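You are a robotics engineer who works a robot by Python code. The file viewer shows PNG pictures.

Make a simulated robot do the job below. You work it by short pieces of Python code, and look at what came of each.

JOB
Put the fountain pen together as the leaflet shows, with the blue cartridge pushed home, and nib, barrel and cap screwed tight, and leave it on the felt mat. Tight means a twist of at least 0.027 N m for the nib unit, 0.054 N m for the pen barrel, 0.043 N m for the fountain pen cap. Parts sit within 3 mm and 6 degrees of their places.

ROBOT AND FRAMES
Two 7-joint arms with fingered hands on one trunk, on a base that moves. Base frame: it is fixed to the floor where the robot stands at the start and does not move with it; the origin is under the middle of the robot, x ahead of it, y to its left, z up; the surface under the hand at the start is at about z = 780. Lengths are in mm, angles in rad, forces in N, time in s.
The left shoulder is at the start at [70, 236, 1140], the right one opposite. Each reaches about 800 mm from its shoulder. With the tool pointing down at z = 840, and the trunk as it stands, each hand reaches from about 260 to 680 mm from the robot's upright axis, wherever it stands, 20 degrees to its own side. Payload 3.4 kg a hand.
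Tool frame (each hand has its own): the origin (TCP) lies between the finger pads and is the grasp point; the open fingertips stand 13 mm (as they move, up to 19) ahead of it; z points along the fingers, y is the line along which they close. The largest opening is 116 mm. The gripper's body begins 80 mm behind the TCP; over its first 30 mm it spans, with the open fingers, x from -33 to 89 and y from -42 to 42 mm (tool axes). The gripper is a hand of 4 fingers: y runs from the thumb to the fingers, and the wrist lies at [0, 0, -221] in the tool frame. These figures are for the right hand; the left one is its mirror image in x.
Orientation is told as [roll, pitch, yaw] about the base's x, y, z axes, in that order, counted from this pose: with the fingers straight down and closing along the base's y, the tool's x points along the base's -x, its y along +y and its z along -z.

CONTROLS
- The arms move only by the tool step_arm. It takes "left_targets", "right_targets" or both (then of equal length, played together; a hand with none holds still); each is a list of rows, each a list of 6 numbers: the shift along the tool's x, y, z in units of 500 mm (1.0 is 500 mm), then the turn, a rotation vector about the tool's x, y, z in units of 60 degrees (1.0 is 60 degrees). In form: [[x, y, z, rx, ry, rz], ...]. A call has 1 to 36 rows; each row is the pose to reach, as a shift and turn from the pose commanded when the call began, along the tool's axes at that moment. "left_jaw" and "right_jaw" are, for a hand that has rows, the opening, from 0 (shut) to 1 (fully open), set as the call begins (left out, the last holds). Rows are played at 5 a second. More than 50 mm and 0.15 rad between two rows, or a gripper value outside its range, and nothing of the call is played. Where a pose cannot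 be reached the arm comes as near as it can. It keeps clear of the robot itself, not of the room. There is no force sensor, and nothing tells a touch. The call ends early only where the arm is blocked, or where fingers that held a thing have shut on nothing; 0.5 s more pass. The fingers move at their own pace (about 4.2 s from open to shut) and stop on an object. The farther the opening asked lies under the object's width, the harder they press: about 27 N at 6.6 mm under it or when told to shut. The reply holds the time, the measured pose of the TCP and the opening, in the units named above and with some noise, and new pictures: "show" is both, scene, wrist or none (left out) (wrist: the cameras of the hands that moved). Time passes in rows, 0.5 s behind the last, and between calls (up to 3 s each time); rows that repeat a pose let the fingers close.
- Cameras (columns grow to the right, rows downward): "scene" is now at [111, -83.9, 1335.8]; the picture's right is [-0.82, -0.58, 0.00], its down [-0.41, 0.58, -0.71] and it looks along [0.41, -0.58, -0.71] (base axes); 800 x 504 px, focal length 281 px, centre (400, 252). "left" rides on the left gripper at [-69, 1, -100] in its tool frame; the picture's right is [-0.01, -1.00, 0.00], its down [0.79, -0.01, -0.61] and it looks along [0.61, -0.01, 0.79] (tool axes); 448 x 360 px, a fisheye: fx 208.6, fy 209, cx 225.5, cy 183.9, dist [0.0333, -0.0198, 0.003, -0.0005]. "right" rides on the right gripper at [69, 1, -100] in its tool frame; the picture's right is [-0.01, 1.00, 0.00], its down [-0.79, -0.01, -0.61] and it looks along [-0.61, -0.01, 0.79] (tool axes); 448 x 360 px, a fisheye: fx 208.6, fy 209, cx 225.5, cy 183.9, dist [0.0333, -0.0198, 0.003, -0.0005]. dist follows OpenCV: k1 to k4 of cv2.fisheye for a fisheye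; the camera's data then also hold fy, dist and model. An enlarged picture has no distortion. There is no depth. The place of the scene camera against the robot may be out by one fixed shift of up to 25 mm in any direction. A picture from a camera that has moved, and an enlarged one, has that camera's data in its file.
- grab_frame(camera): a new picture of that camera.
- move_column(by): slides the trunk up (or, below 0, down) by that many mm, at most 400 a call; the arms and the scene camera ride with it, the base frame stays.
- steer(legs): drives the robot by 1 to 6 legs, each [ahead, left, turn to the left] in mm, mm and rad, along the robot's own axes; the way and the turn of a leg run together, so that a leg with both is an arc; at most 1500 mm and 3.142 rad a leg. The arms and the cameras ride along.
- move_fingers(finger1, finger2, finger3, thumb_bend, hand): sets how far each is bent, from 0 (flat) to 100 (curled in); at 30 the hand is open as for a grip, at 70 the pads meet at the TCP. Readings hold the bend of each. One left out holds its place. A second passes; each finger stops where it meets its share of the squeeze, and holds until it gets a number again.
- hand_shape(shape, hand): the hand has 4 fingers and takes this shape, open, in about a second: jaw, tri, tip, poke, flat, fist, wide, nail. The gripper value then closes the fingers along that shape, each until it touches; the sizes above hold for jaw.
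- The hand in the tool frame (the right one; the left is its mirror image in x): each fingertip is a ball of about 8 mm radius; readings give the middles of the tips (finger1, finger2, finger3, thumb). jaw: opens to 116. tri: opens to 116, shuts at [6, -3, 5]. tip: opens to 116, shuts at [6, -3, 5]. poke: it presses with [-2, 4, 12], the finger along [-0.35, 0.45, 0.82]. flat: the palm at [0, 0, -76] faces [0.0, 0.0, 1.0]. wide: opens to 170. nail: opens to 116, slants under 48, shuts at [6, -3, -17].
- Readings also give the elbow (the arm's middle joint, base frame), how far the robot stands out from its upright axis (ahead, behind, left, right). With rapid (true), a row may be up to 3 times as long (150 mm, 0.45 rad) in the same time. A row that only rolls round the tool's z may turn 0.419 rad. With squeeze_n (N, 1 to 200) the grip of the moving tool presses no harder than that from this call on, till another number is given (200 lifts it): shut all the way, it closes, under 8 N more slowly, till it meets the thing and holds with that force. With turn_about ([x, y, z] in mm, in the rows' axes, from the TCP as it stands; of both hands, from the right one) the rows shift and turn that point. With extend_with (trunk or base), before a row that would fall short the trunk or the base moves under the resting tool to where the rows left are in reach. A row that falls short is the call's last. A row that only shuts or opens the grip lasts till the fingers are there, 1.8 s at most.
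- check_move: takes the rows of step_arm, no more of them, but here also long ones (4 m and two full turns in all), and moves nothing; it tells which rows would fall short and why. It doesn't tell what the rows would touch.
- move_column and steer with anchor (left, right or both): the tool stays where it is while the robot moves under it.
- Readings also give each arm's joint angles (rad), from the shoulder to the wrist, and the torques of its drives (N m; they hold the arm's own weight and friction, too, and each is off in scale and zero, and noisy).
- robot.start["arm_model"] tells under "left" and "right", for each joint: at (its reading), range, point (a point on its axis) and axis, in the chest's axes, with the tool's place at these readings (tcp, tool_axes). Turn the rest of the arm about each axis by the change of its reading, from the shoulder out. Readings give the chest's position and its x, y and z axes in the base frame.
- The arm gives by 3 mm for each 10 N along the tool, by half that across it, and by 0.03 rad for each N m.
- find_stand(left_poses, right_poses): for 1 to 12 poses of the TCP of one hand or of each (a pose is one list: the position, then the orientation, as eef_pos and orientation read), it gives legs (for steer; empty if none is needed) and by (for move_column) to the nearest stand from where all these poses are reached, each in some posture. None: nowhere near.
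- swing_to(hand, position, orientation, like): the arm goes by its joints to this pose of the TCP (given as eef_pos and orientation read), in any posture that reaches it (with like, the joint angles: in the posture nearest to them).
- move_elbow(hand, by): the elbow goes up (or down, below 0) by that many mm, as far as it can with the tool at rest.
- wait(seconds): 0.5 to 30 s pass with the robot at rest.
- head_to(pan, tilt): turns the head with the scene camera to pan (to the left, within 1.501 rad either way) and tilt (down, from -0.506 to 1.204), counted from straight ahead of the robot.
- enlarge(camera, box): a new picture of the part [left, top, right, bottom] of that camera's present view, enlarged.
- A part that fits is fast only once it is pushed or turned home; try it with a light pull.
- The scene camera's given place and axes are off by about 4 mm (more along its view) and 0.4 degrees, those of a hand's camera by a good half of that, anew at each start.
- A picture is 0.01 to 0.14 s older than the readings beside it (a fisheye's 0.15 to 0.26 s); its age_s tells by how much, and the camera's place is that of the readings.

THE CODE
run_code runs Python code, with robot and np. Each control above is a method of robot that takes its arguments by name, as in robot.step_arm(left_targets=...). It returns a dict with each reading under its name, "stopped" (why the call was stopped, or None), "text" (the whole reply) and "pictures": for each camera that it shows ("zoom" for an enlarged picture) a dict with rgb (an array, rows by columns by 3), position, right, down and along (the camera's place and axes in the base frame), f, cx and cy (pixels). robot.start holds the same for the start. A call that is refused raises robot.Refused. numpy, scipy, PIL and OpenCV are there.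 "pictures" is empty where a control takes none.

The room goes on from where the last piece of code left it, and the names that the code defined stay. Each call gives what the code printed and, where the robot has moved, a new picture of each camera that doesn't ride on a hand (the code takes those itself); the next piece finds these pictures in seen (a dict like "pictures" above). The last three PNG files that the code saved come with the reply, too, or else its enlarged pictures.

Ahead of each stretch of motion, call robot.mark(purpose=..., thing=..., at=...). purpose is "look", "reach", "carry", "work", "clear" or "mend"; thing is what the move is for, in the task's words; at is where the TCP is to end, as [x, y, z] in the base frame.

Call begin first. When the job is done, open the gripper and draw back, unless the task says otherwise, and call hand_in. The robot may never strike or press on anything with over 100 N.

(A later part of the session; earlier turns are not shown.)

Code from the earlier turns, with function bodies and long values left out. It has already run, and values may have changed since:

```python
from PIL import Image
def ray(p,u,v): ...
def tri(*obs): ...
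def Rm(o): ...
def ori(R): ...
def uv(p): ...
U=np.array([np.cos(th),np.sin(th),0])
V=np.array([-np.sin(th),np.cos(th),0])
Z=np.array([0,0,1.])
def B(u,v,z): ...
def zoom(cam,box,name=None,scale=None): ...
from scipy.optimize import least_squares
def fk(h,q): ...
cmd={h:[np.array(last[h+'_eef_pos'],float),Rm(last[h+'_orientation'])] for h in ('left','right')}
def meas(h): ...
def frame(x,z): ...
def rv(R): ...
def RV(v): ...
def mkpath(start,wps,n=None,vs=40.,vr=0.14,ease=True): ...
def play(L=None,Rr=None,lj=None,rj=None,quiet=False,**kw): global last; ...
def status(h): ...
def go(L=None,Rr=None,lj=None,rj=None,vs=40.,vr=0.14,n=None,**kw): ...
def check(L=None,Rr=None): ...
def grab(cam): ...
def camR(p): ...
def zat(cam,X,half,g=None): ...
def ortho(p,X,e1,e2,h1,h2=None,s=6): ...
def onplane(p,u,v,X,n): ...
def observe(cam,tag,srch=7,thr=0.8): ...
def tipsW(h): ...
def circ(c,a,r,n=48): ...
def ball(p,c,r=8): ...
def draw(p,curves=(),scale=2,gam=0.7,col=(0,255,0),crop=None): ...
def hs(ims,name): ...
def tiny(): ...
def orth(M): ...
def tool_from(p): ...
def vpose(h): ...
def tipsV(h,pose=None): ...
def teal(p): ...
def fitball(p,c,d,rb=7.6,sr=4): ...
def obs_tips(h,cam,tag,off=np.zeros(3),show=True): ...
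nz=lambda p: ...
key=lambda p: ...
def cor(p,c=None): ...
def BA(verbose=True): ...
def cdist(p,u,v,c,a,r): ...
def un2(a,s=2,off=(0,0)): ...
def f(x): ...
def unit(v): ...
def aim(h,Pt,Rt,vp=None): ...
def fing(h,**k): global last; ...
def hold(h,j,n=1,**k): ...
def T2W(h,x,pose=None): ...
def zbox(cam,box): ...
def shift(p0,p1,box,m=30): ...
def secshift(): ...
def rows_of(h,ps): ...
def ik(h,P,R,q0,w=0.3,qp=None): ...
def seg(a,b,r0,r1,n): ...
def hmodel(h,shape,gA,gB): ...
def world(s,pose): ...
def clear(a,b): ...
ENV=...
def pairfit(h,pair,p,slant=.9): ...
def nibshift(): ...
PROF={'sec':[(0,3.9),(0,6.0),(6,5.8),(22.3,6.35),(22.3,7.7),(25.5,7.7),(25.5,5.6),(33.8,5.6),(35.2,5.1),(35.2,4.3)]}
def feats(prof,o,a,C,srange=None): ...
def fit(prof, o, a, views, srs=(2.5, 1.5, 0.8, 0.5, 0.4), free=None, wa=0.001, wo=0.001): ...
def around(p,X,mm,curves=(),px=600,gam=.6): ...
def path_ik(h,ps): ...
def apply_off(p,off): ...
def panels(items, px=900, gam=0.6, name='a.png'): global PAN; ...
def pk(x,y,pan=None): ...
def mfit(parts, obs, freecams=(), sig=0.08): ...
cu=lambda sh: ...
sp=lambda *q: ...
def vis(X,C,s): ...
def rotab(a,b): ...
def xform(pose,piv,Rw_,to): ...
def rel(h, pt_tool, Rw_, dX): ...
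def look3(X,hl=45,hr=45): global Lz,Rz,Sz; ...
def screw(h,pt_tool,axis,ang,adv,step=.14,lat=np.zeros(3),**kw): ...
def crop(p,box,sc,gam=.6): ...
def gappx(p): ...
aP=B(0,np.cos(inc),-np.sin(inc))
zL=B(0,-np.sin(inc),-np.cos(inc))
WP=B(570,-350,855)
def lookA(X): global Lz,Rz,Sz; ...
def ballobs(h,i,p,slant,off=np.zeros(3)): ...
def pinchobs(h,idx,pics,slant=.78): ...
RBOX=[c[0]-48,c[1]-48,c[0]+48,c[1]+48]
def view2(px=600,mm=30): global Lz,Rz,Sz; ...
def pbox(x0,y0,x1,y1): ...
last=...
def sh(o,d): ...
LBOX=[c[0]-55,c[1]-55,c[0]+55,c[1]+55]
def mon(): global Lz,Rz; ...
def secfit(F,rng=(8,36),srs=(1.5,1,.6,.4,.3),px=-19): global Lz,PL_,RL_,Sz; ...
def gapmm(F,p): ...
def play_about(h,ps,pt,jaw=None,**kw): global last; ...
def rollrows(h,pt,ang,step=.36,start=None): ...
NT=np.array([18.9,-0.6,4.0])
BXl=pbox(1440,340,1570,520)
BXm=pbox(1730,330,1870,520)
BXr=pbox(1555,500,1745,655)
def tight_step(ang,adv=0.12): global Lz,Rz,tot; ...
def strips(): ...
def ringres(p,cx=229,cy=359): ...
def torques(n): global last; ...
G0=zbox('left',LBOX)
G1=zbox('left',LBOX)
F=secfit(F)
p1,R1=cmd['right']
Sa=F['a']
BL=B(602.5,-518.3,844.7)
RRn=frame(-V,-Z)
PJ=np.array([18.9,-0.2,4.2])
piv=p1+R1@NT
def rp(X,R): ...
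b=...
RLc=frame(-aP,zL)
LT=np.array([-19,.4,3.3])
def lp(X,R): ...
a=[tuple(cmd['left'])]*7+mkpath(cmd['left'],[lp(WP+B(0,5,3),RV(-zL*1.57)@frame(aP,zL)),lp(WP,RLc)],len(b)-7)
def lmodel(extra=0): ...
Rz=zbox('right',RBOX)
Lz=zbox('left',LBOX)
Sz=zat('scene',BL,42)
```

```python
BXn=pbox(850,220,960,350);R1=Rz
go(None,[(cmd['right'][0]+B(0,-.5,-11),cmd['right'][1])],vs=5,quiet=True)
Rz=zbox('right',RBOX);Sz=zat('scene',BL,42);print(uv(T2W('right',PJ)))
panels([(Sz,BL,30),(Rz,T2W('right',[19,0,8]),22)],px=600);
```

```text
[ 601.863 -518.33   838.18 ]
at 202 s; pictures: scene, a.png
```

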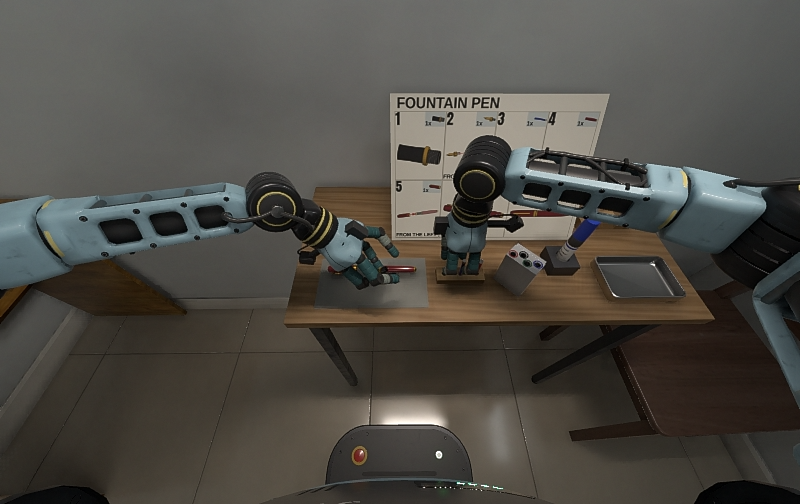

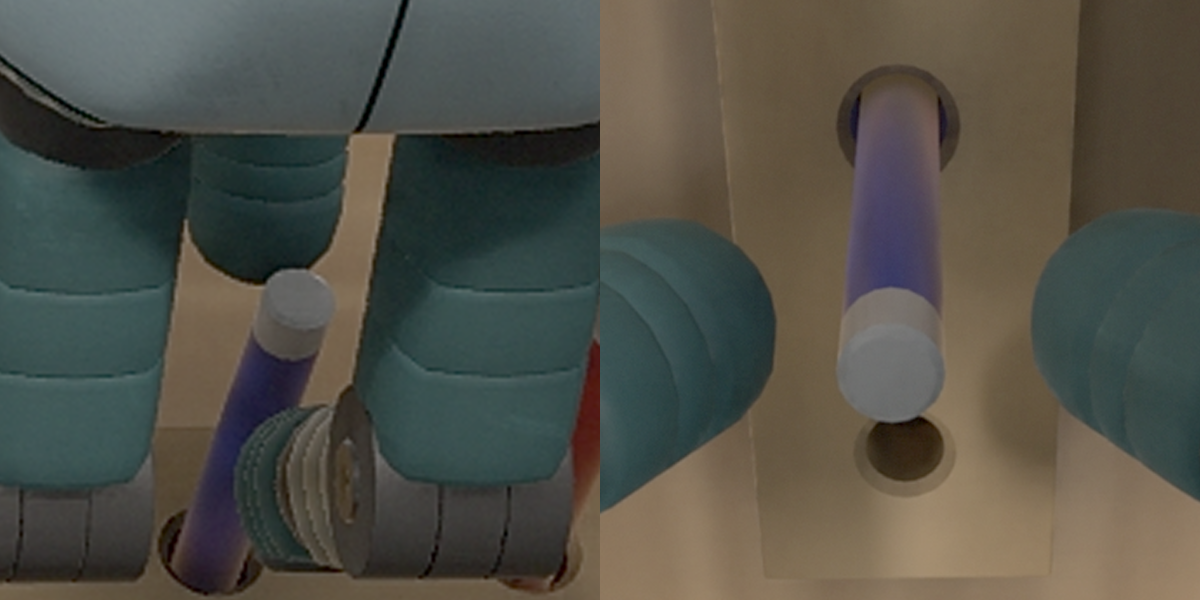

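```python
hold('right',0,4,squeeze_n=12)
R1=zbox('right',RBOX);tp=np.array(last['right_fingertips'])
if tp[0,1]-tp[3,1]>15:
    robot.mark(purpose='carry',thing='blue cartridge',at=(cmd['right'][0]+24*Z).tolist())
    go(None,[(cmd['right'][0]+24*Z,cmd['right'][1])],vs=7)
X=T2W('right',[19,0,28]);Rz=zbox('right',RBOX);Sz=zat('scene',X,42);Lz=zat('left',X,40)
panels([(R1,tool_from(R1)[0]+tool_from(R1)[1]@[19,0,20],28),(Rz,T2W('right',[19,0,20]),28),(Sz,X,35),(Lz,X,42)],px=495);
```

```text
right t 203.8 pos [ 601.148 -497.906  841.4  ] err [-1.152  1.994 -0.5  ] [-0.004 -0.003 -0.002] gap 0.8 bend [68.0, 71.0, 71.0, 70.0] 
  tips [[18.8, 9.4, 4.8], [-19.1, 5.6, 4.0], [-19.5, -5.4, 4.8], [18.2, -8.2, 5.3]] 
  q [1.403, 0.635, -1.602, 1.789, 1.412, -1.471, -1.983] tau [17.17, -0.37, 8.56, 0.43, -0.12, -0.13, 0.05]
right t 205.2 pos [ 601.548 -499.366  867.1  ] err [-0.752  0.534  1.2  ] [-0.004 -0.003 -0.002] gap 0.8 bend [68.0, 71.0, 71.0, 70.0] 
  tips [[18.8, 9.4, 4.8], [-19.1, 5.6, 4.0], [-19.5, -5.4, 4.8], [18.2, -8.2, 5.3]] 
  q [1.436, 0.644, -1.571, 1.808, 1.449, -1.517, -1.979] tau [17.52, -0.91, 8.89, 0.15, -0.04, -0.17, 0.04]
at 205 s; pictures: scene, a.png
```

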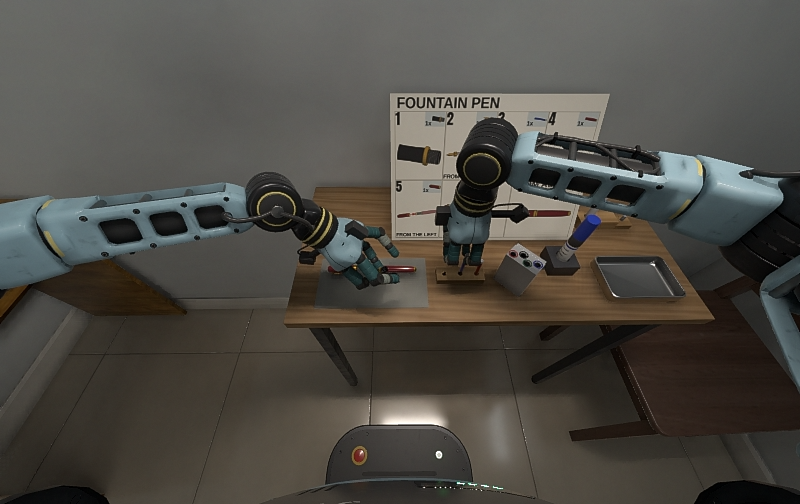

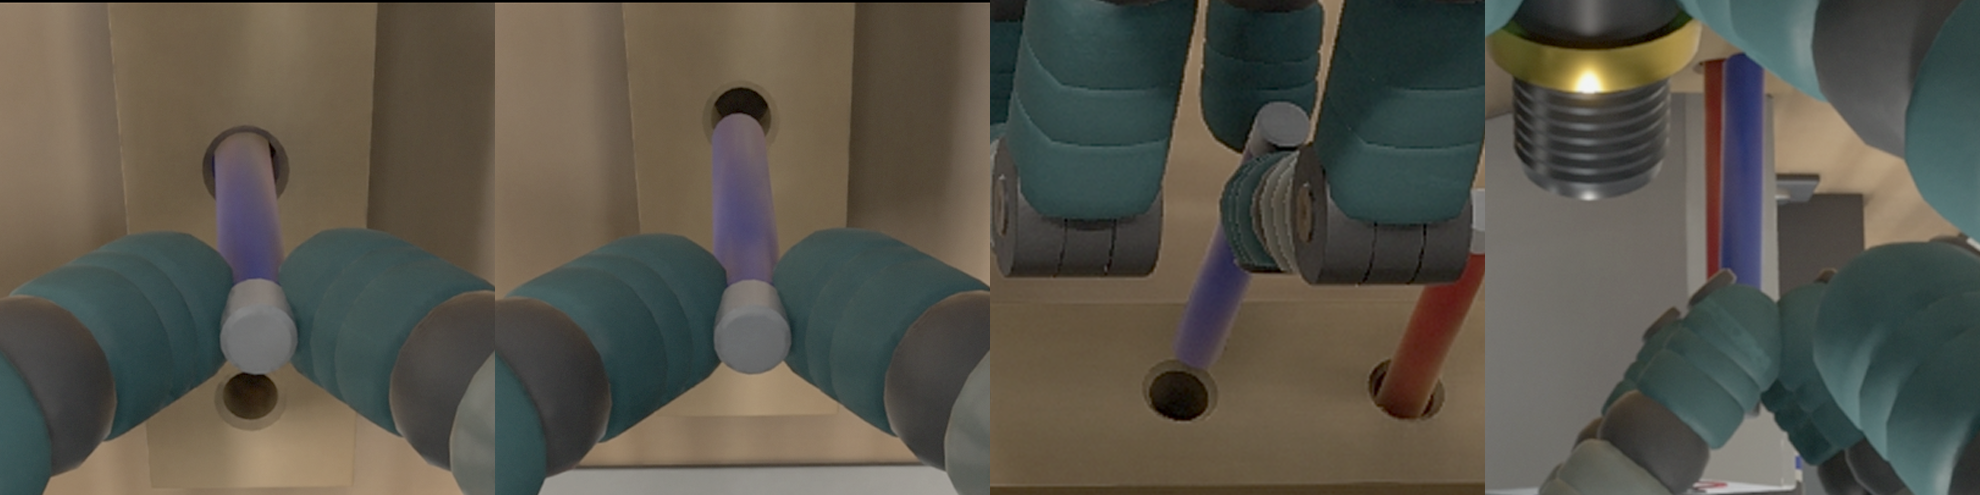

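```python
import inspect
print(PROF)
gs=grab('scene');gr=grab('right');gl=grab('left')
Image.fromarray(gs['rgb']).save('s.png');hs([Image.fromarray(gr['rgb']).resize((896,720)),Image.fromarray(gl['rgb']).resize((896,720))],'b.png')
status('right');status('left')
```

```text
{'sec': [(0, 3.9), (0, 6.0), (6, 5.8), (22.3, 6.35), (22.3, 7.7), (25.5, 7.7), (25.5, 5.6), (33.8, 5.6), (35.2, 5.1), (35.2, 4.3)], 'nib': [(0, 5.8), (0.5, 6.15), (7.5, 6.15), (8, 5.8), (8, 3.25), (15.3, 3.25), (16, 2.8)]}
right t 205.2 pos [ 601.548 -499.366  867.1  ] err [-0.752  0.534  1.2  ] [-0.004 -0.003 -0.002] gap 0.8 bend [68.0, 71.0, 71.0, 70.0] 
  tips [[18.8, 9.4, 4.8], [-19.1, 5.6, 4.0], [-19.5, -5.4, 4.8], [18.2, -8.2, 5.3]] 
  q [1.436, 0.644, -1.571, 1.808, 1.449, -1.517, -1.979] tau [17.52, -0.91, 8.89, 0.15, -0.04, -0.17, 0.04]
left t 205.2 pos [ 569.358 -361.085  869.5  ] err [-1.042  1.348 -0.241] [ 0.003 -0.002  0.001] gap 6.2 bend [70.0, 57.0, 56.0, 69.0] 
  tips [[-18.4, 10.5, 2.4], [19.6, 25.7, 5.0], [18.7, -28.0, 4.9], [-19.5, -11.5, 5.0]] 
  q [1.395, 0.869, -1.688, 1.977, -1.389, 0.775, 0.941] tau [11.79, 0.94, 6.54, -0.16, 0.52, -0.45, 0.05]
at 205 s; pictures: s.png, b.png
```

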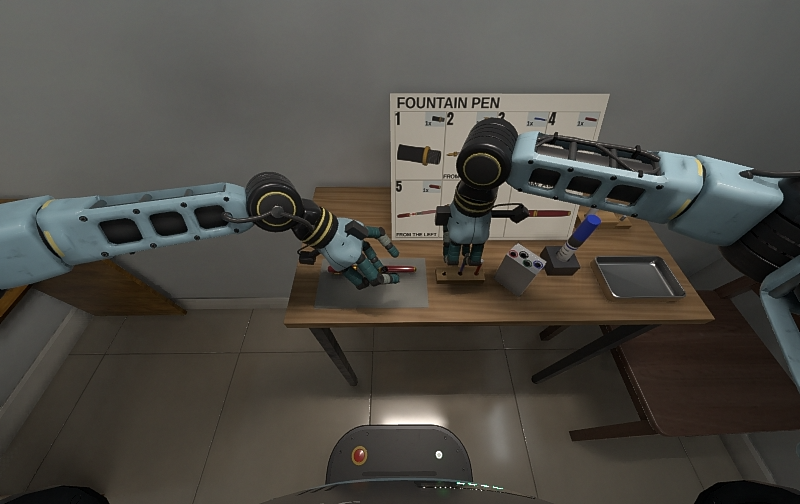

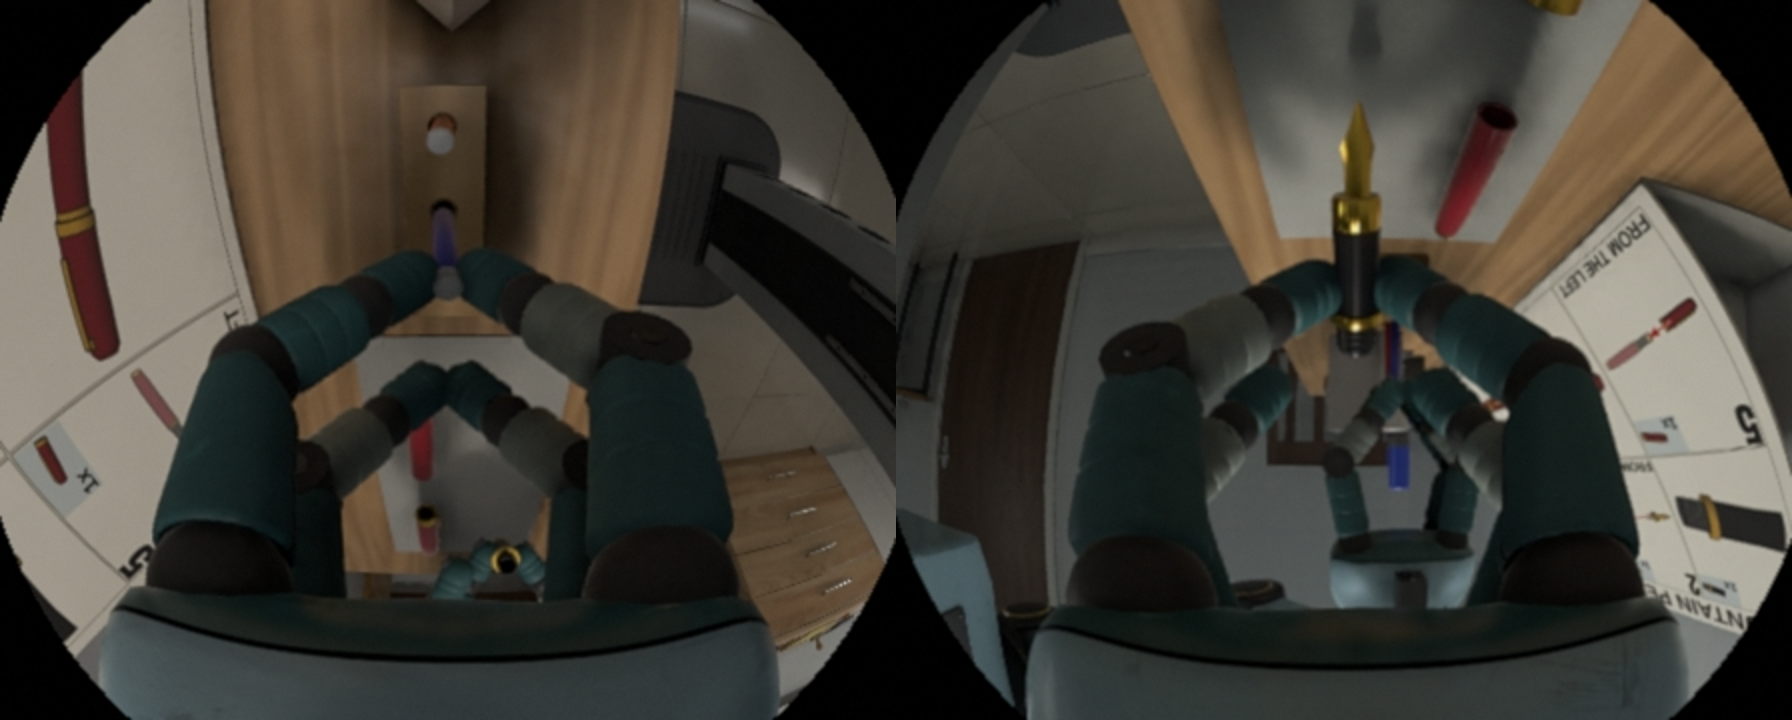

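```python
PL,RL=vpose('left');PR,RR=vpose('right')
F=dict(o=PL+RL@np.array([-36.5,0,2.5]),a=RL[:,0])
F=secfit(F,rng=(18,36),srs=(2.5,1.5,1,.6,.4,.3));print(F['txt'], uv(-aP))
Sc=zat('scene',T2W('right',[19,0,28],(PR,RR)),42);Rc_=zbox('right',RBOX);Lc=zat('left',T2W('right',[19,0,35],(PR,RR)),37)
def secc(F,off=0): return [circ(F['o']+off+F['a']*s,F['a'],r) for s,r in ((0,6),(22.3,7.7),(25.5,7.7),(35.2,5.1),(35.2,4.3))]
panels([(Sz,WP-8*aP,25,secc(F)),(Lz,WP,25,secc(F,F['off'][1]))],px=800,name='b.png')
co=T2W('right',[18.6,.8,-2.5],(PR,RR));ca=RR@unit(np.array([0,-.025,1]))
cc=[circ(co+ca*s,ca,3.7) for s in (0,58)]
panels([(Sc,co+29*ca,36,cc),(Rc_,co+22*ca,25,cc),(Lc,co+29*ca,40,cc)],px=640)
```

```text
sec in tool [-34.063  -0.735   7.191] [ 0.993 -0.023 -0.119] pinch [-19.     -1.085   5.386] [222, 282]
o [ 570.17 -339.06  841.45] a [ 0.028 -0.684  0.729] n [222, 282] med 0.09 off [array([ 0.3, -1.2,  0.1])] [-0.    -0.766  0.643]
at 205 s; pictures: b.png, a.png
```

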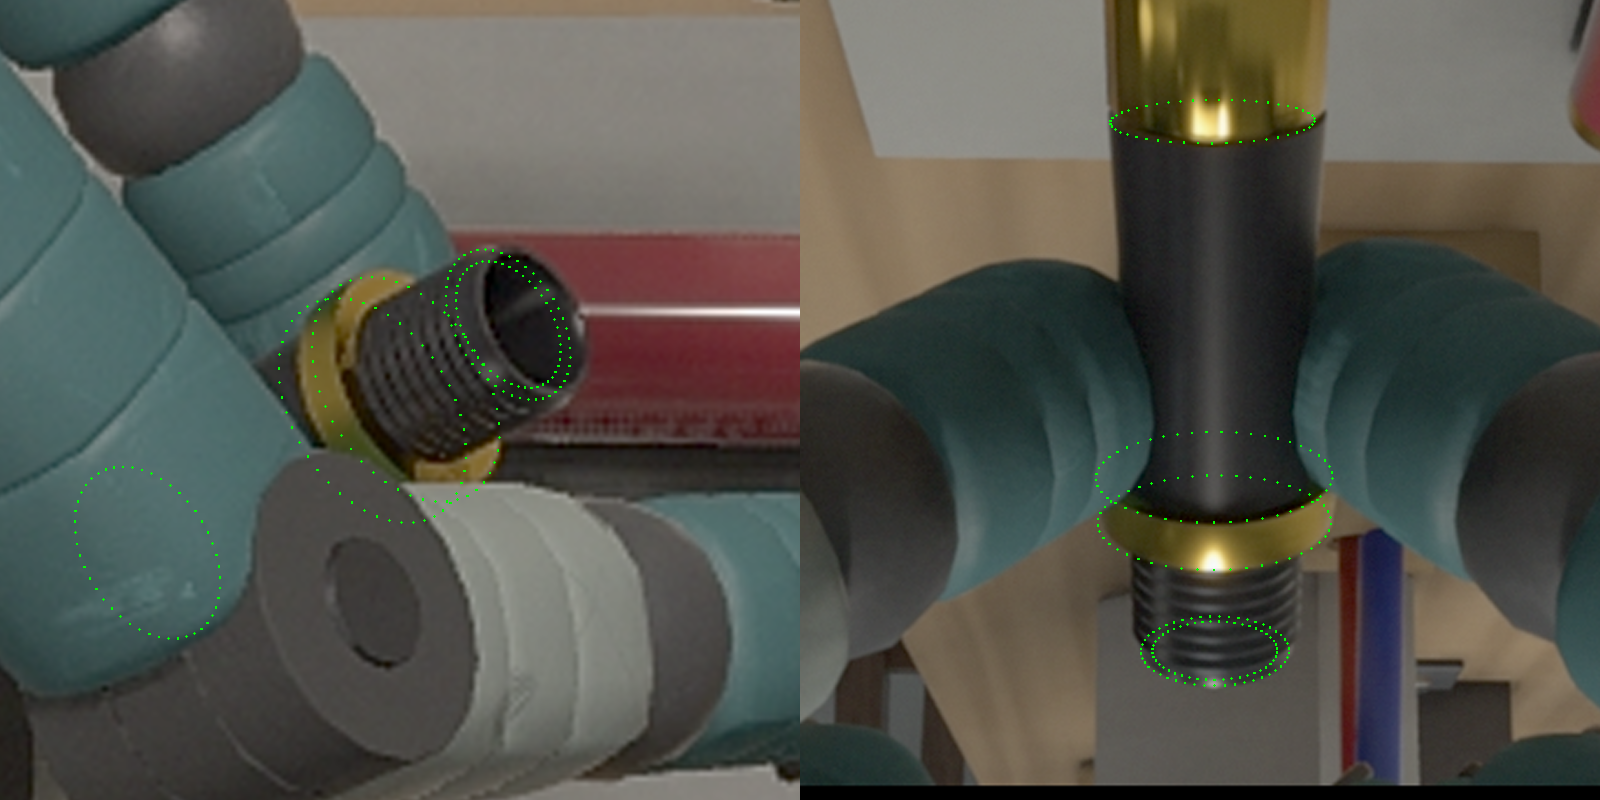

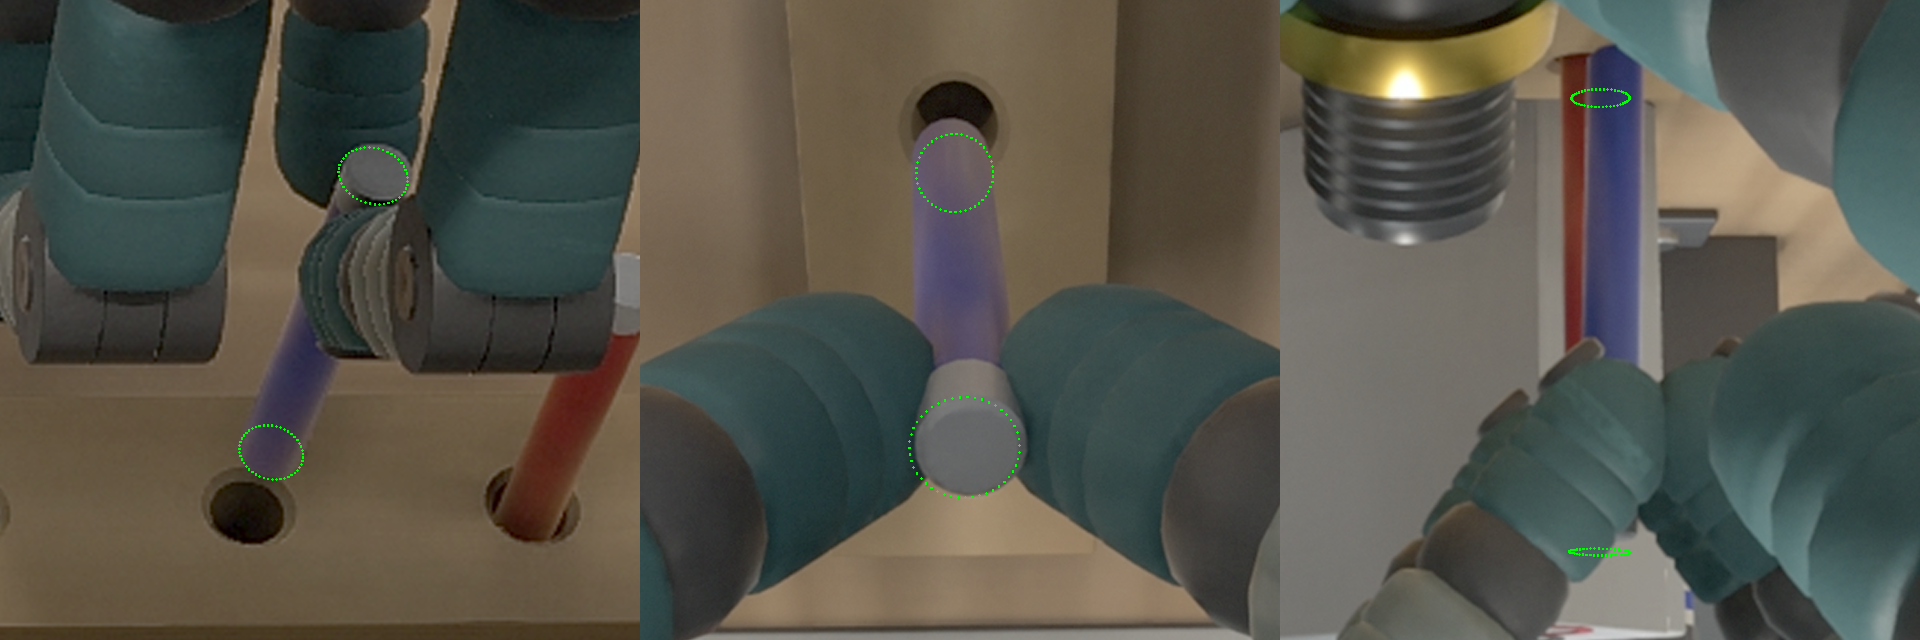

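```python
Rs=zat('right',WP-12*aP,30)
PA=panels([(Sz,WP-12*aP,16),(Rs,WP-12*aP,16),(Lz,WP-2*aP,22)],px=640,name='b.png')
PB=panels([(Sc,co+55*ca,14,cc),(Rc_,co+55*ca,14,cc),(Lc,co+55*ca,18,cc)],px=640)
for p in (Sc,Rc_,Lc): print(uv(cor(p)['position']),uv(unit(co+58*ca-cor(p)['position'])))
print(uv(co),uv(ca))
```

```text
[ 294.343 -384.72  1305.829] [ 0.514 -0.223 -0.828]
[ 598.837 -566.555  965.626] [ 0.012  0.302 -0.953]
[ 567.719 -246.099  899.703] [ 0.115 -0.945 -0.306]
[ 599.776 -517.995  869.561] [ 0.018  0.003 -1.   ]
at 205 s; pictures: b.png, a.png
```

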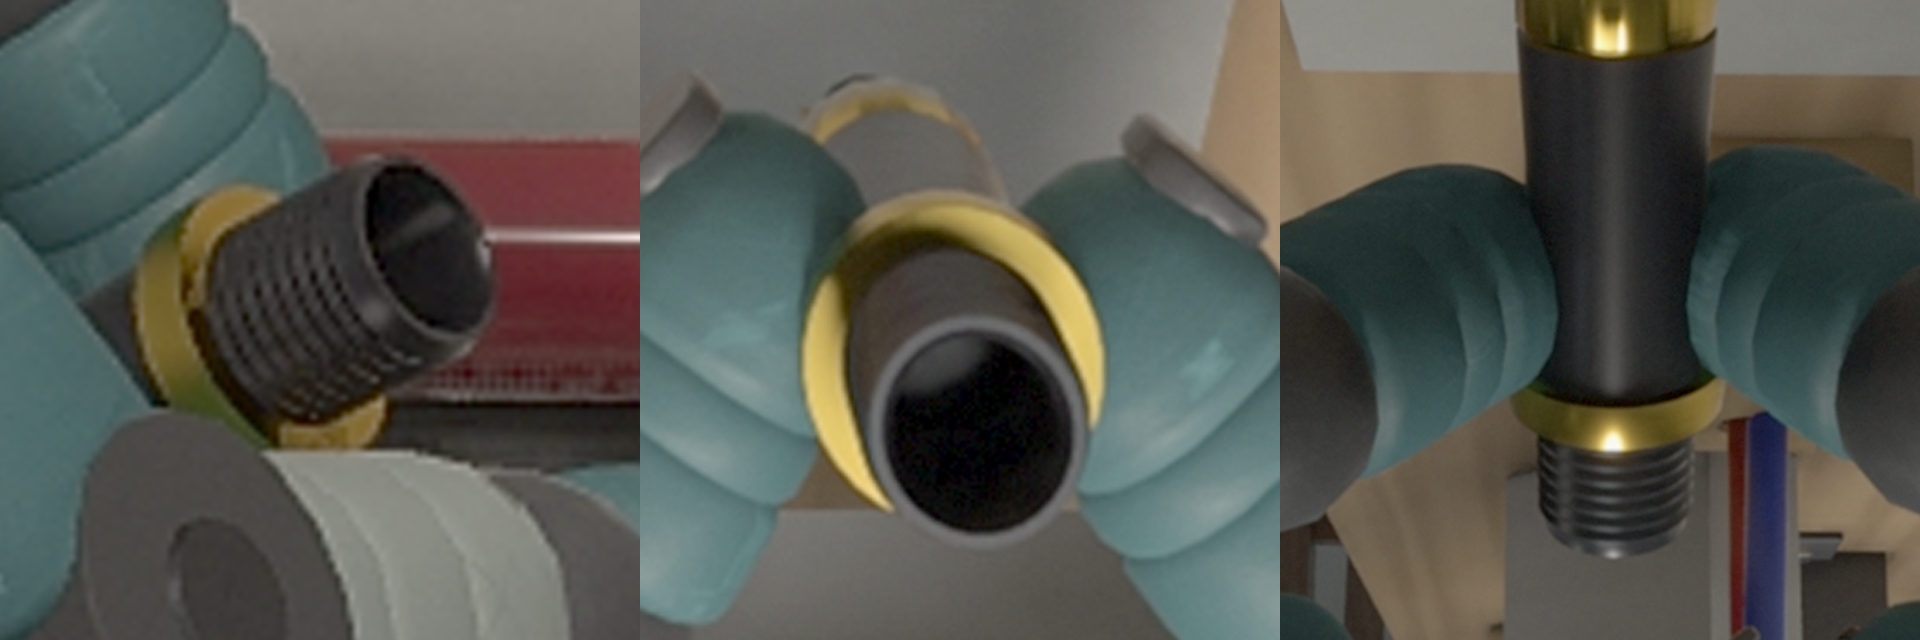

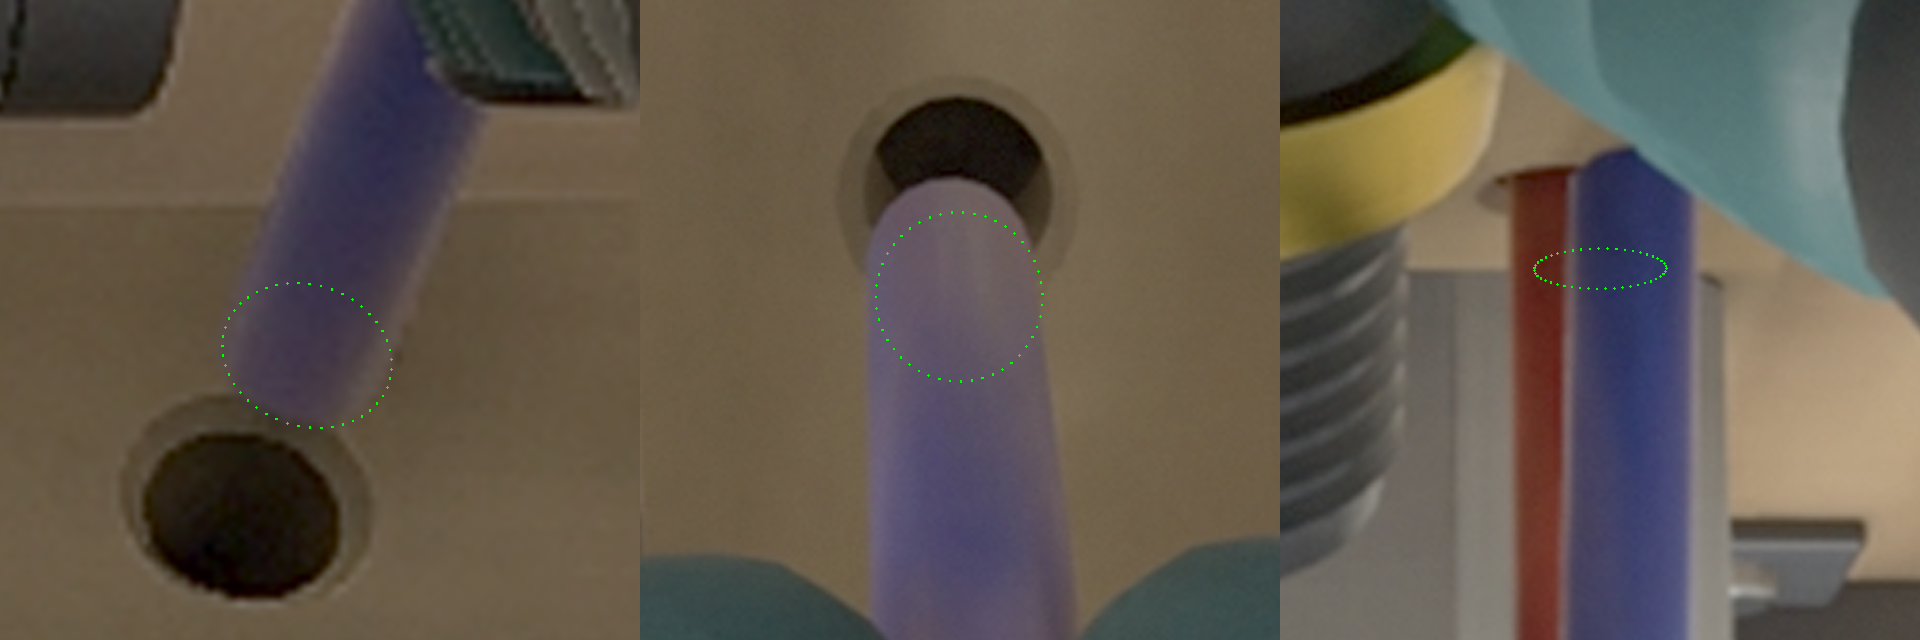

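```python
PAN=PA
obs=[('sec',35.2,.3,4.3,.2,[(366,205),(375,176),(398,164),(430,174),(465,213),(487,262),(484,305),(455,331),(420,318),(388,280),(370,238),(885,430),(900,372),(935,340),(975,330),(1020,343),(1058,385),(1072,437),(1058,490),(1020,525),(980,533),(935,518),(898,478)]),
('sec',25.5,.2,7.7,.15,[(182,250),(190,215),(212,192),(245,186),(275,195),(186,300),(388,412),(375,440),(804,350),(820,278),(865,228),(940,204),(1010,217),(1070,265),(1103,345),(1098,420),(815,420),(850,480),(885,510),(1516,412),(1545,440),(1615,451),(1685,441),(1720,412)]),
('sec',22.3,.2,7.7,.15,[(135,285),(143,245),(140,335),(160,385),(1540,396),(1615,406),(1690,395)]),
('sec',0,.01,6.15,.15,[(1518,32),(1540,48),(1615,59),(1690,48),(1716,32),(820,142),(850,118),(890,108),(930,113),(965,135)]),
('sec',35.2,.3,5.1,.2,[(1615,558),(1570,548),(1660,548)])]
ps,cof=mfit({'sec':(PL+RL@np.array([-36.5,0,2.5]),RL[:,0],.2)},obs,('left','right'))
F['o'],F['a']=ps['sec'];F['off']=np.array([[0,0,0],cof[0]])
print('in left tool',RL.T@(F['o']+cof[0]-PL),RL.T@F['a'],'hole',uv(F['o']+35.2*F['a']))
panels([(Sz,WP-12*aP,16,secc(F)),(Rs,WP-12*aP,16,secc(F,cof[1])),(Lz,WP-2*aP,22,secc(F,cof[0]))],px=640);
```

```text
rms 0.08 geom [(35.38, 4.43), (25.5, 7.52), (22.29, 7.51), (-0.0, 6.06), (35.54, 5.15)] cam [array([ 0.5,  2.2, -0.7]), array([-0.3, -0.8,  3.2])]
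sec [ 570.165 -338.55   844.164] [ 0.022 -0.741  0.672]
in left tool [-35.9    -0.959   3.163] [ 0.999 -0.018 -0.039] hole [ 570.949 -364.619  867.804]
at 205 s; pictures: a.png
```

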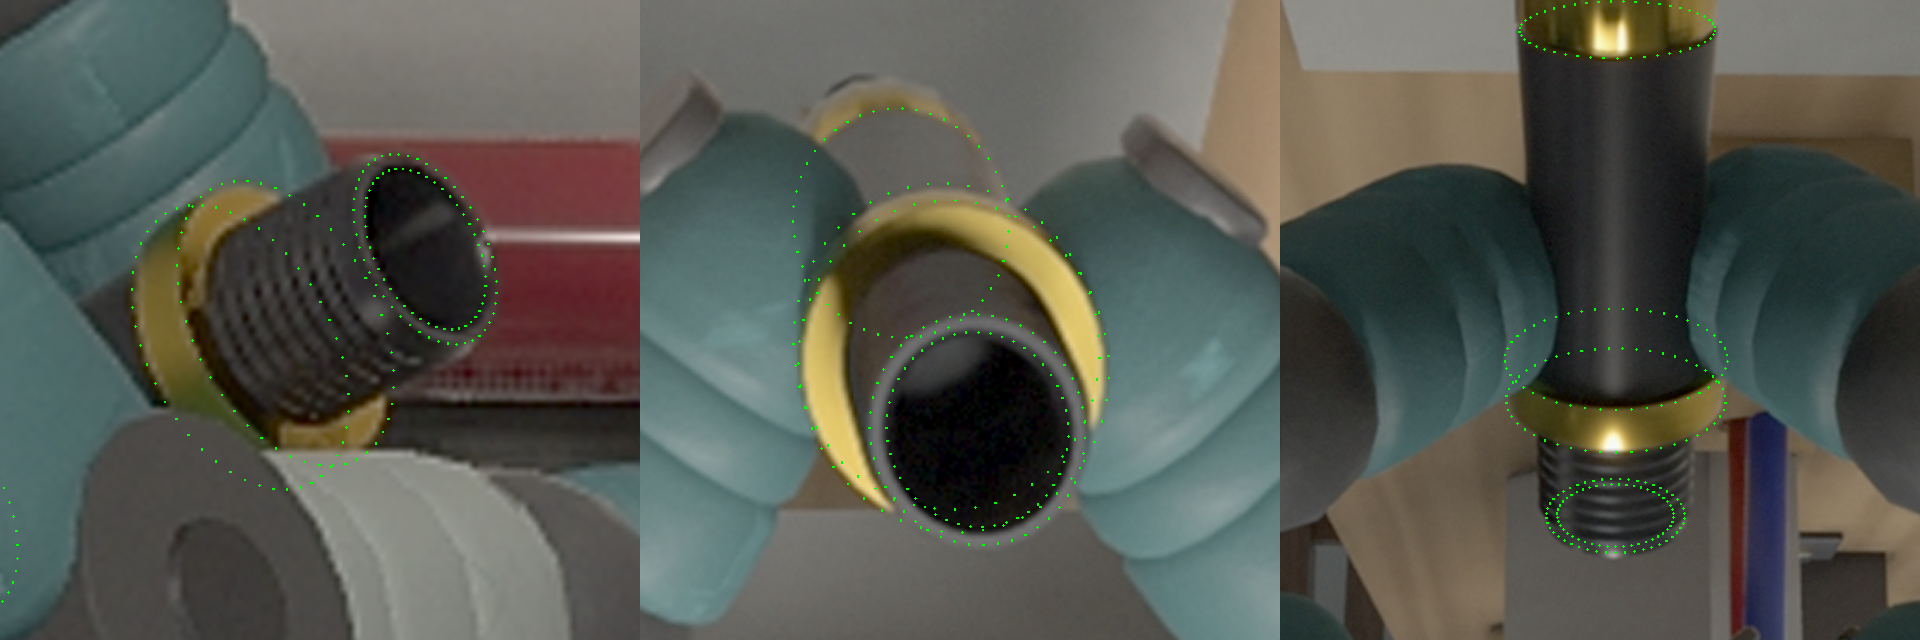

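```python
print(ENV.keys())
CT=np.array([18.6,-1.1,61.]);CA=unit(np.array([0,-.03,1.]))
H=F['o']+35.3*F['a'];a=F['a']
def cpose(tip,th,a=a):
    R0=frame(zL,-a)@RV([0,0,th]);R=rotab(R0@CA,-a)@R0;return (tip-R@CT,R)
cm=np.vstack([hmodel('right','jaw',5,0),np.array(seg(CT-63*CA,CT-3*CA,3.7,3.7,16))])
Lw=world(lmodel(),(PL,RL))
th0=0.
end=cpose(H+9*a,th0);mid=cpose(H+35*a+8*zL,th0)
R1=RR@RV(rv(RR.T@end[1])*.4);w1=(B(590,-480,842)-R1@CT,R1)
wps=[aim('right',*w,vp=(PR,RR)) for w in (w1,mid,end)]
path=mkpath(cmd['right'],wps,vs=25,vr=.11)
for p in path+[cpose(H-25*a,th0)]:
    w=world(cm,p);print(uv(p[0]).round(),uv(p[0]+p[1]@CT).round(),clear(w,Lw),{k:clear(w,v)[0] for k,v in ENV.items() if k!='blue'})
check(None,path);tiny()
```

```text
dict_keys(['blue', 'red', 'box', 'barrel', 'cap'])
[ 601. -498.  873.] [ 602. -513.  811.] (84.5, 42, 63) {'red': 29.9, 'box': 65.6, 'barrel': 85.1, 'cap': 188.4}
[ 597. -493.  887.] [ 598. -502.  824.] (79.6, 63, 63) {'red': 40.1, 'box': 72.7, 'barrel': 81.0, 'cap': 190.7}
[ 594. -487.  899.] [ 594. -488.  835.] (75.4, 63, 63) {'red': 53.4, 'box': 82.0, 'barrel': 76.4, 'cap': 192.4}
[ 590. -479.  909.] [ 590. -473.  846.] (72.2, 63, 63) {'red': 68.6, 'box': 89.7, 'barrel': 73.7, 'cap': 182.8}
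[ 587. -470.  920.] [ 587. -457.  857.] (70.1, 63, 63) {'red': 83.3, 'box': 88.0, 'barrel': 74.8, 'cap': 172.1}
[ 583. -458.  929.] [ 583. -439.  868.] (51.9, 155, 63) {'red': 98.3, 'box': 85.9, 'barrel': 80.0, 'cap': 161.5}
[ 580. -445.  936.] [ 578. -419.  878.] (34.2, 155, 63) {'red': 108.5, 'box': 82.0, 'barrel': 88.0, 'cap': 150.7}
[ 576. -429.  939.] [ 574. -397.  884.] (20.2, 155, 63) {'red': 96.9, 'box': 73.3, 'barrel': 94.9, 'cap': 139.0}
[ 575. -413.  933.] [ 573. -381.  878.] (12.8, 155, 63) {'red': 91.4, 'box': 74.2, 'barrel': 89.6, 'cap': 123.9}
[ 575. -405.  927.] [ 573. -372.  873.] (3.2, 155, 153) {'red': 87.5, 'box': 74.9, 'barrel': 85.0, 'cap': 114.7}
[ 572. -379.  906.] [ 570. -346.  851.] (-8.9, 155, 149) {'red': 72.0, 'box': 78.7, 'barrel': 68.4, 'cap': 85.7}
every row is in reach
right fingertips at the last pose, as now bent (base frame): [[360.0, -600.0, 911.0], [373.0, -579.0, 939.0], [385.0, -583.0, 939.0], [377.0, -606.0, 911.0]]
at 205 s; pictures: scene, t.png
```

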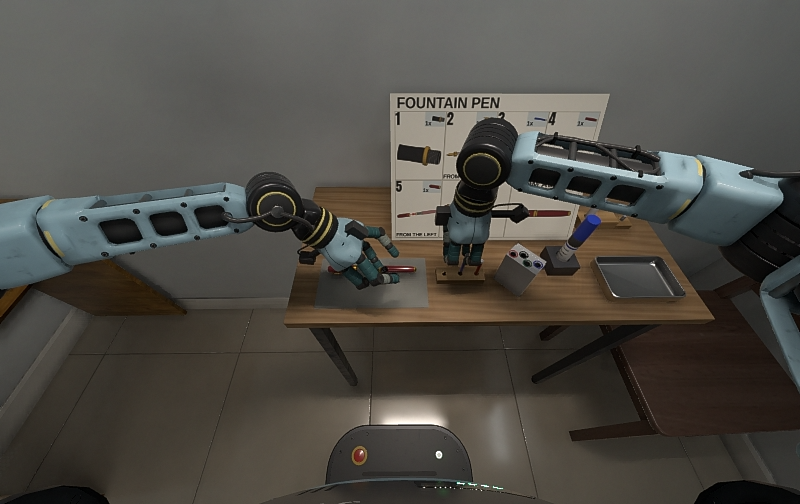

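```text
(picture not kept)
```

```python
robot.mark(purpose='carry',thing='blue cartridge',at=list(map(float,path[-1][0])))
play(None,path)
PR,RR=vpose('right');PL,RL=vpose('left')
tip=PR+RR@CT;ca=RR@CA
def look3(mm=(22,14,22),ctr=None,curves=(),px=640):
    global Sz,Rz,Lz
    c=H if ctr is None else ctr
    Sz=zat('scene',c,42);Rz=zat('right',c,37);Lz=zat('left',c,48)
    panels([(Sz,c,mm[0],curves),(Rz,c,mm[1],curves),(Lz,c,mm[2],curves)],px=px)
look3(ctr=H+5*a)
```

```text
right t 207.7 pos [ 575.27  -403.317  926.3  ] err [ 0.297  1.228 -1.139] [-0.003 -0.004  0.007] gap 0.0 bend [69.0, 71.0, 71.0, 70.0] 
  tips [[18.4, 9.2, 4.9], [-19.0, 6.0, 2.9], [-19.2, -5.8, 3.8], [18.2, -8.2, 5.3]] 
  q [1.162, 0.862, -1.299, 1.946, 1.847, -0.956, -2.281] tau [15.77, -0.09, 8.79, 1.18, 0.2, 0.46, 0.07]
at 208 s; pictures: scene, a.png
```

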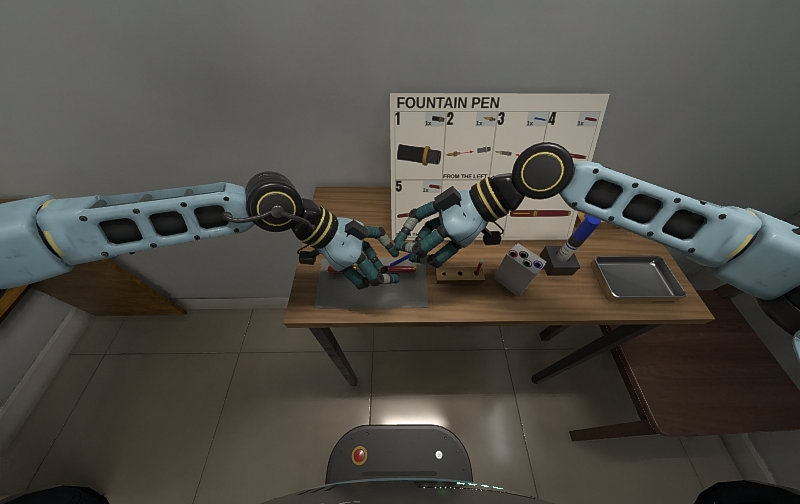

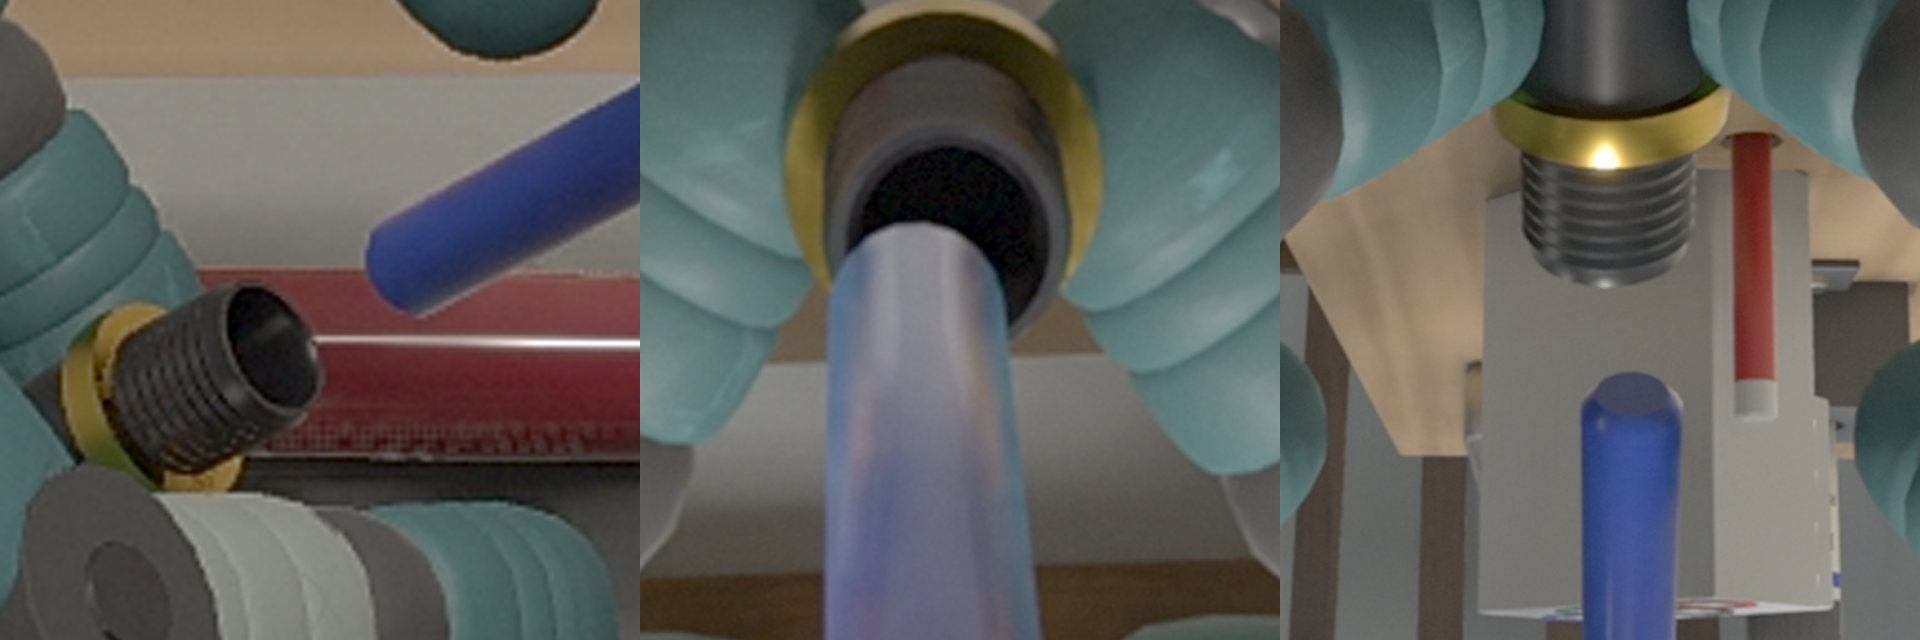

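```python
_cd=cdist
def ldist(p,u,v,c,a,r):
    o,d=ray(cor(p),u,v);n=unit(np.cross(d,a));return abs((c-o)@n)-r
def mfit(parts,obs,freecams=(),sig=.08,cs=2.):
    # obs: (part,s or None for a side line,sig_s,r,sig_r,[panel points])
    names=list(parts);n=len(names);P_=[[pk(*q) if len(q)==2 else q for q in ob[5]] for ob in obs]
    def un(x):
        out={}
        for i,k in enumerate(names):
            o,a,_=parts[k];f1=unit(np.cross(a,[.3,.5,.81]));f2=np.cross(a,f1);out[k]=(o+x[5*i:5*i+3],unit(a+x[5*i+3]*f1+x[5*i+4]*f2))
        return out,x[5*n:5*n+2*len(obs)].reshape(-1,2),x[5*n+2*len(obs):].reshape(-1,3)
    def f(x):
        ps,g,co=un(x);r=[]
        for ob,gg,pp in zip(obs,g,P_):
            o,a=ps[ob[0]]
            for p,u,v in pp:
                sh=co[list(freecams).index(p['cam'])] if p['cam'] in freecams else 0
                r.append((ldist(p,u,v,o+sh,a,ob[3]+gg[1]*ob[4]) if ob[1] is None else cdist(p,u,v,o+sh+a*(ob[1]+gg[0]*ob[2]),a,ob[3]+gg[1]*ob[4]))/sig)
        return np.r_[r,g.ravel(),co.ravel()/cs,np.ravel([np.r_[x[5*i:5*i+3]/5,x[5*i+3:5*i+5]/parts[k][2]] for i,k in enumerate(names)])]
    s=least_squares(f,np.zeros(5*n+2*len(obs)+3*len(freecams)),loss='soft_l1',f_scale=2);ps,g,co=un(s.x)
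    print('rms',(np.sqrt(np.mean(s.fun[:sum(map(len,P_))]**2))*sig).round(2),'geom',[(o[1] if o[1] is None else round(float(o[1]+a*o[2]),2),round(float(o[3]+b*o[4]),2)) for o,(a,b) in zip(obs,g)],'cam',[uv(c).round(1) for c in co])
    for k in names: print(k,uv(ps[k][0]),uv(ps[k][1]))
    return ps,co
obs=[('sec',35.4,.1,4.43,.1,[(228,315),(237,294),(255,287),(285,305),(312,345),(316,378),(297,406),(270,398),(243,365),(850,230),(875,178),(910,153),(950,145),(995,157),(1030,190),(1047,245),(1035,295),(1012,325)]),
('sec',25.5,.1,7.5,.1,[(97,350),(105,320),(135,304),(160,309),(243,468),(786,180),(805,100),(860,35),(945,11),(1020,32),(1080,95),(1102,175),(1085,255),(805,255),(1495,125),(1525,152),(1605,169),(1690,155),(1725,125)]),
('sec',22.3,.1,7.5,.1,[(62,375),(70,340),(80,445),(1520,105),(1605,119),(1695,103)]),
('sec',35.4,.1,5.1,.1,[(1605,289),(1560,277),(1655,277)]),
('car',0,.01,2.6,.3,[(365,258),(370,282),(385,301),(1596,394),(1632,372),(1668,394),(1632,416),(1607,379),(1658,380)]),
('car',1.5,.5,3.6,.2,[(920,222),(880,229),(960,232)]),
('car',None,0,3.6,.2,[(400,212),(500,158),(620,93),(440,304),(520,262),(630,205),(828,330),(827,450),(825,620),(1008,330),(1020,450),(1038,620),(1581,430),(1583,530),(1584,630),(1682,430),(1678,530),(1674,630)])]
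ps,cof=mfit({'sec':(F['o'],F['a'],.01),'car':(tip,-ca,.05)},obs,('left','right'))
Fr=frame(zL,ps['sec'][1]);H=ps['sec'][0]+35.4*ps['sec'][1]
print('tip rel',Fr.T@(ps['car'][0]-H),'dir',Fr.T@ps['car'][1],uv(Fr[:,1]))
print('in tool',RR.T@(ps['car'][0]+cof[1]-PR),RR.T@ps['car'][1]);tiny()
```

```text
rms 0.32 geom [(35.47, 4.38), (25.52, 7.37), (22.3, 7.5), (35.31, 5.01), (-0.0, 5.43), (1.58, 3.57), (None, 3.52)] cam [array([0.1, 5.2, 1.1]), array([-0. , -2.1, -0. ])]
sec [ 570.346 -338.956  843.259] [ 0.03  -0.734  0.678]
car [ 572.888 -369.54   871.838] [ 0.029 -0.776  0.63 ]
tip rel [-0.224  1.28   6.515] dir [ 0.065 -0.001  0.998] [ 1.     0.023 -0.019]
in tool [19.575 -0.725 60.885] [ 0.054  0.022 -0.998]
at 208 s; pictures: t.png
```

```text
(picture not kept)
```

```python
t0,e=tri(pk(394,273),pk(1632,394),pk(920,300));h0,e2=tri(pk(272,346),pk(1605,245),pk(948,245));print(uv(t0),e,uv(h0),e2)
obs[4]=('car',0,.01,2.5,.1,obs[4][5])
ps,cof=mfit({'sec':(h0-35.4*F['a'],F['a'],.01),'car':(t0,-ca,.05)},obs,('left','right'))
Fr=frame(zL,ps['sec'][1]);H=ps['sec'][0]+35.4*ps['sec'][1]
print('tip rel',Fr.T@(ps['car'][0]-H),'dir',Fr.T@ps['car'][1],uv(Fr[:,1]))
print('in tool',RR.T@(ps['car'][0]+cof[1]-PR),RR.T@ps['car'][1])
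def cv_(off): return [circ(ps[k][0]+off+ps[k][1]*s,ps[k][1],r) for k,s,r in (('sec',25.5,7.5),('sec',35.4,4.4),('car',0,2.5),('car',1.5,3.55),('car',15,3.55))]
P0=PAN;panels([(Sz,H+5*a,22,cv_(0)),(Rz,H+5*a,14,cv_(cof[1])),(Lz,H+5*a,22,cv_(cof[0]))],px=640);PAN=P0
```

```text
[ 573.172 -374.168  874.206] [0.67, 1.11, 1.07] [ 571.453 -365.153  866.631] [0.42, 0.21, 0.41]
rms 0.13 geom [(35.56, 4.38), (25.51, 7.34), (22.32, 7.49), (35.15, 4.92), (0.0, 2.42), (0.9, 4.38), (None, 3.48)] cam [array([-0.2,  7.5,  2.6]), array([-0.3, -2.6,  0.9])]
sec [ 570.712 -338.952  842.464] [ 0.03  -0.731  0.681]
car [ 573.293 -373.178  874.137] [ 0.03  -0.765  0.643]
tip rel [ 0.16   1.176 11.289] dir [ 0.051 -0.     0.999] [ 1.     0.023 -0.019]
in tool [19.993 -0.536 55.656] [ 0.036  0.022 -0.999]
at 208 s; pictures: a.png
```

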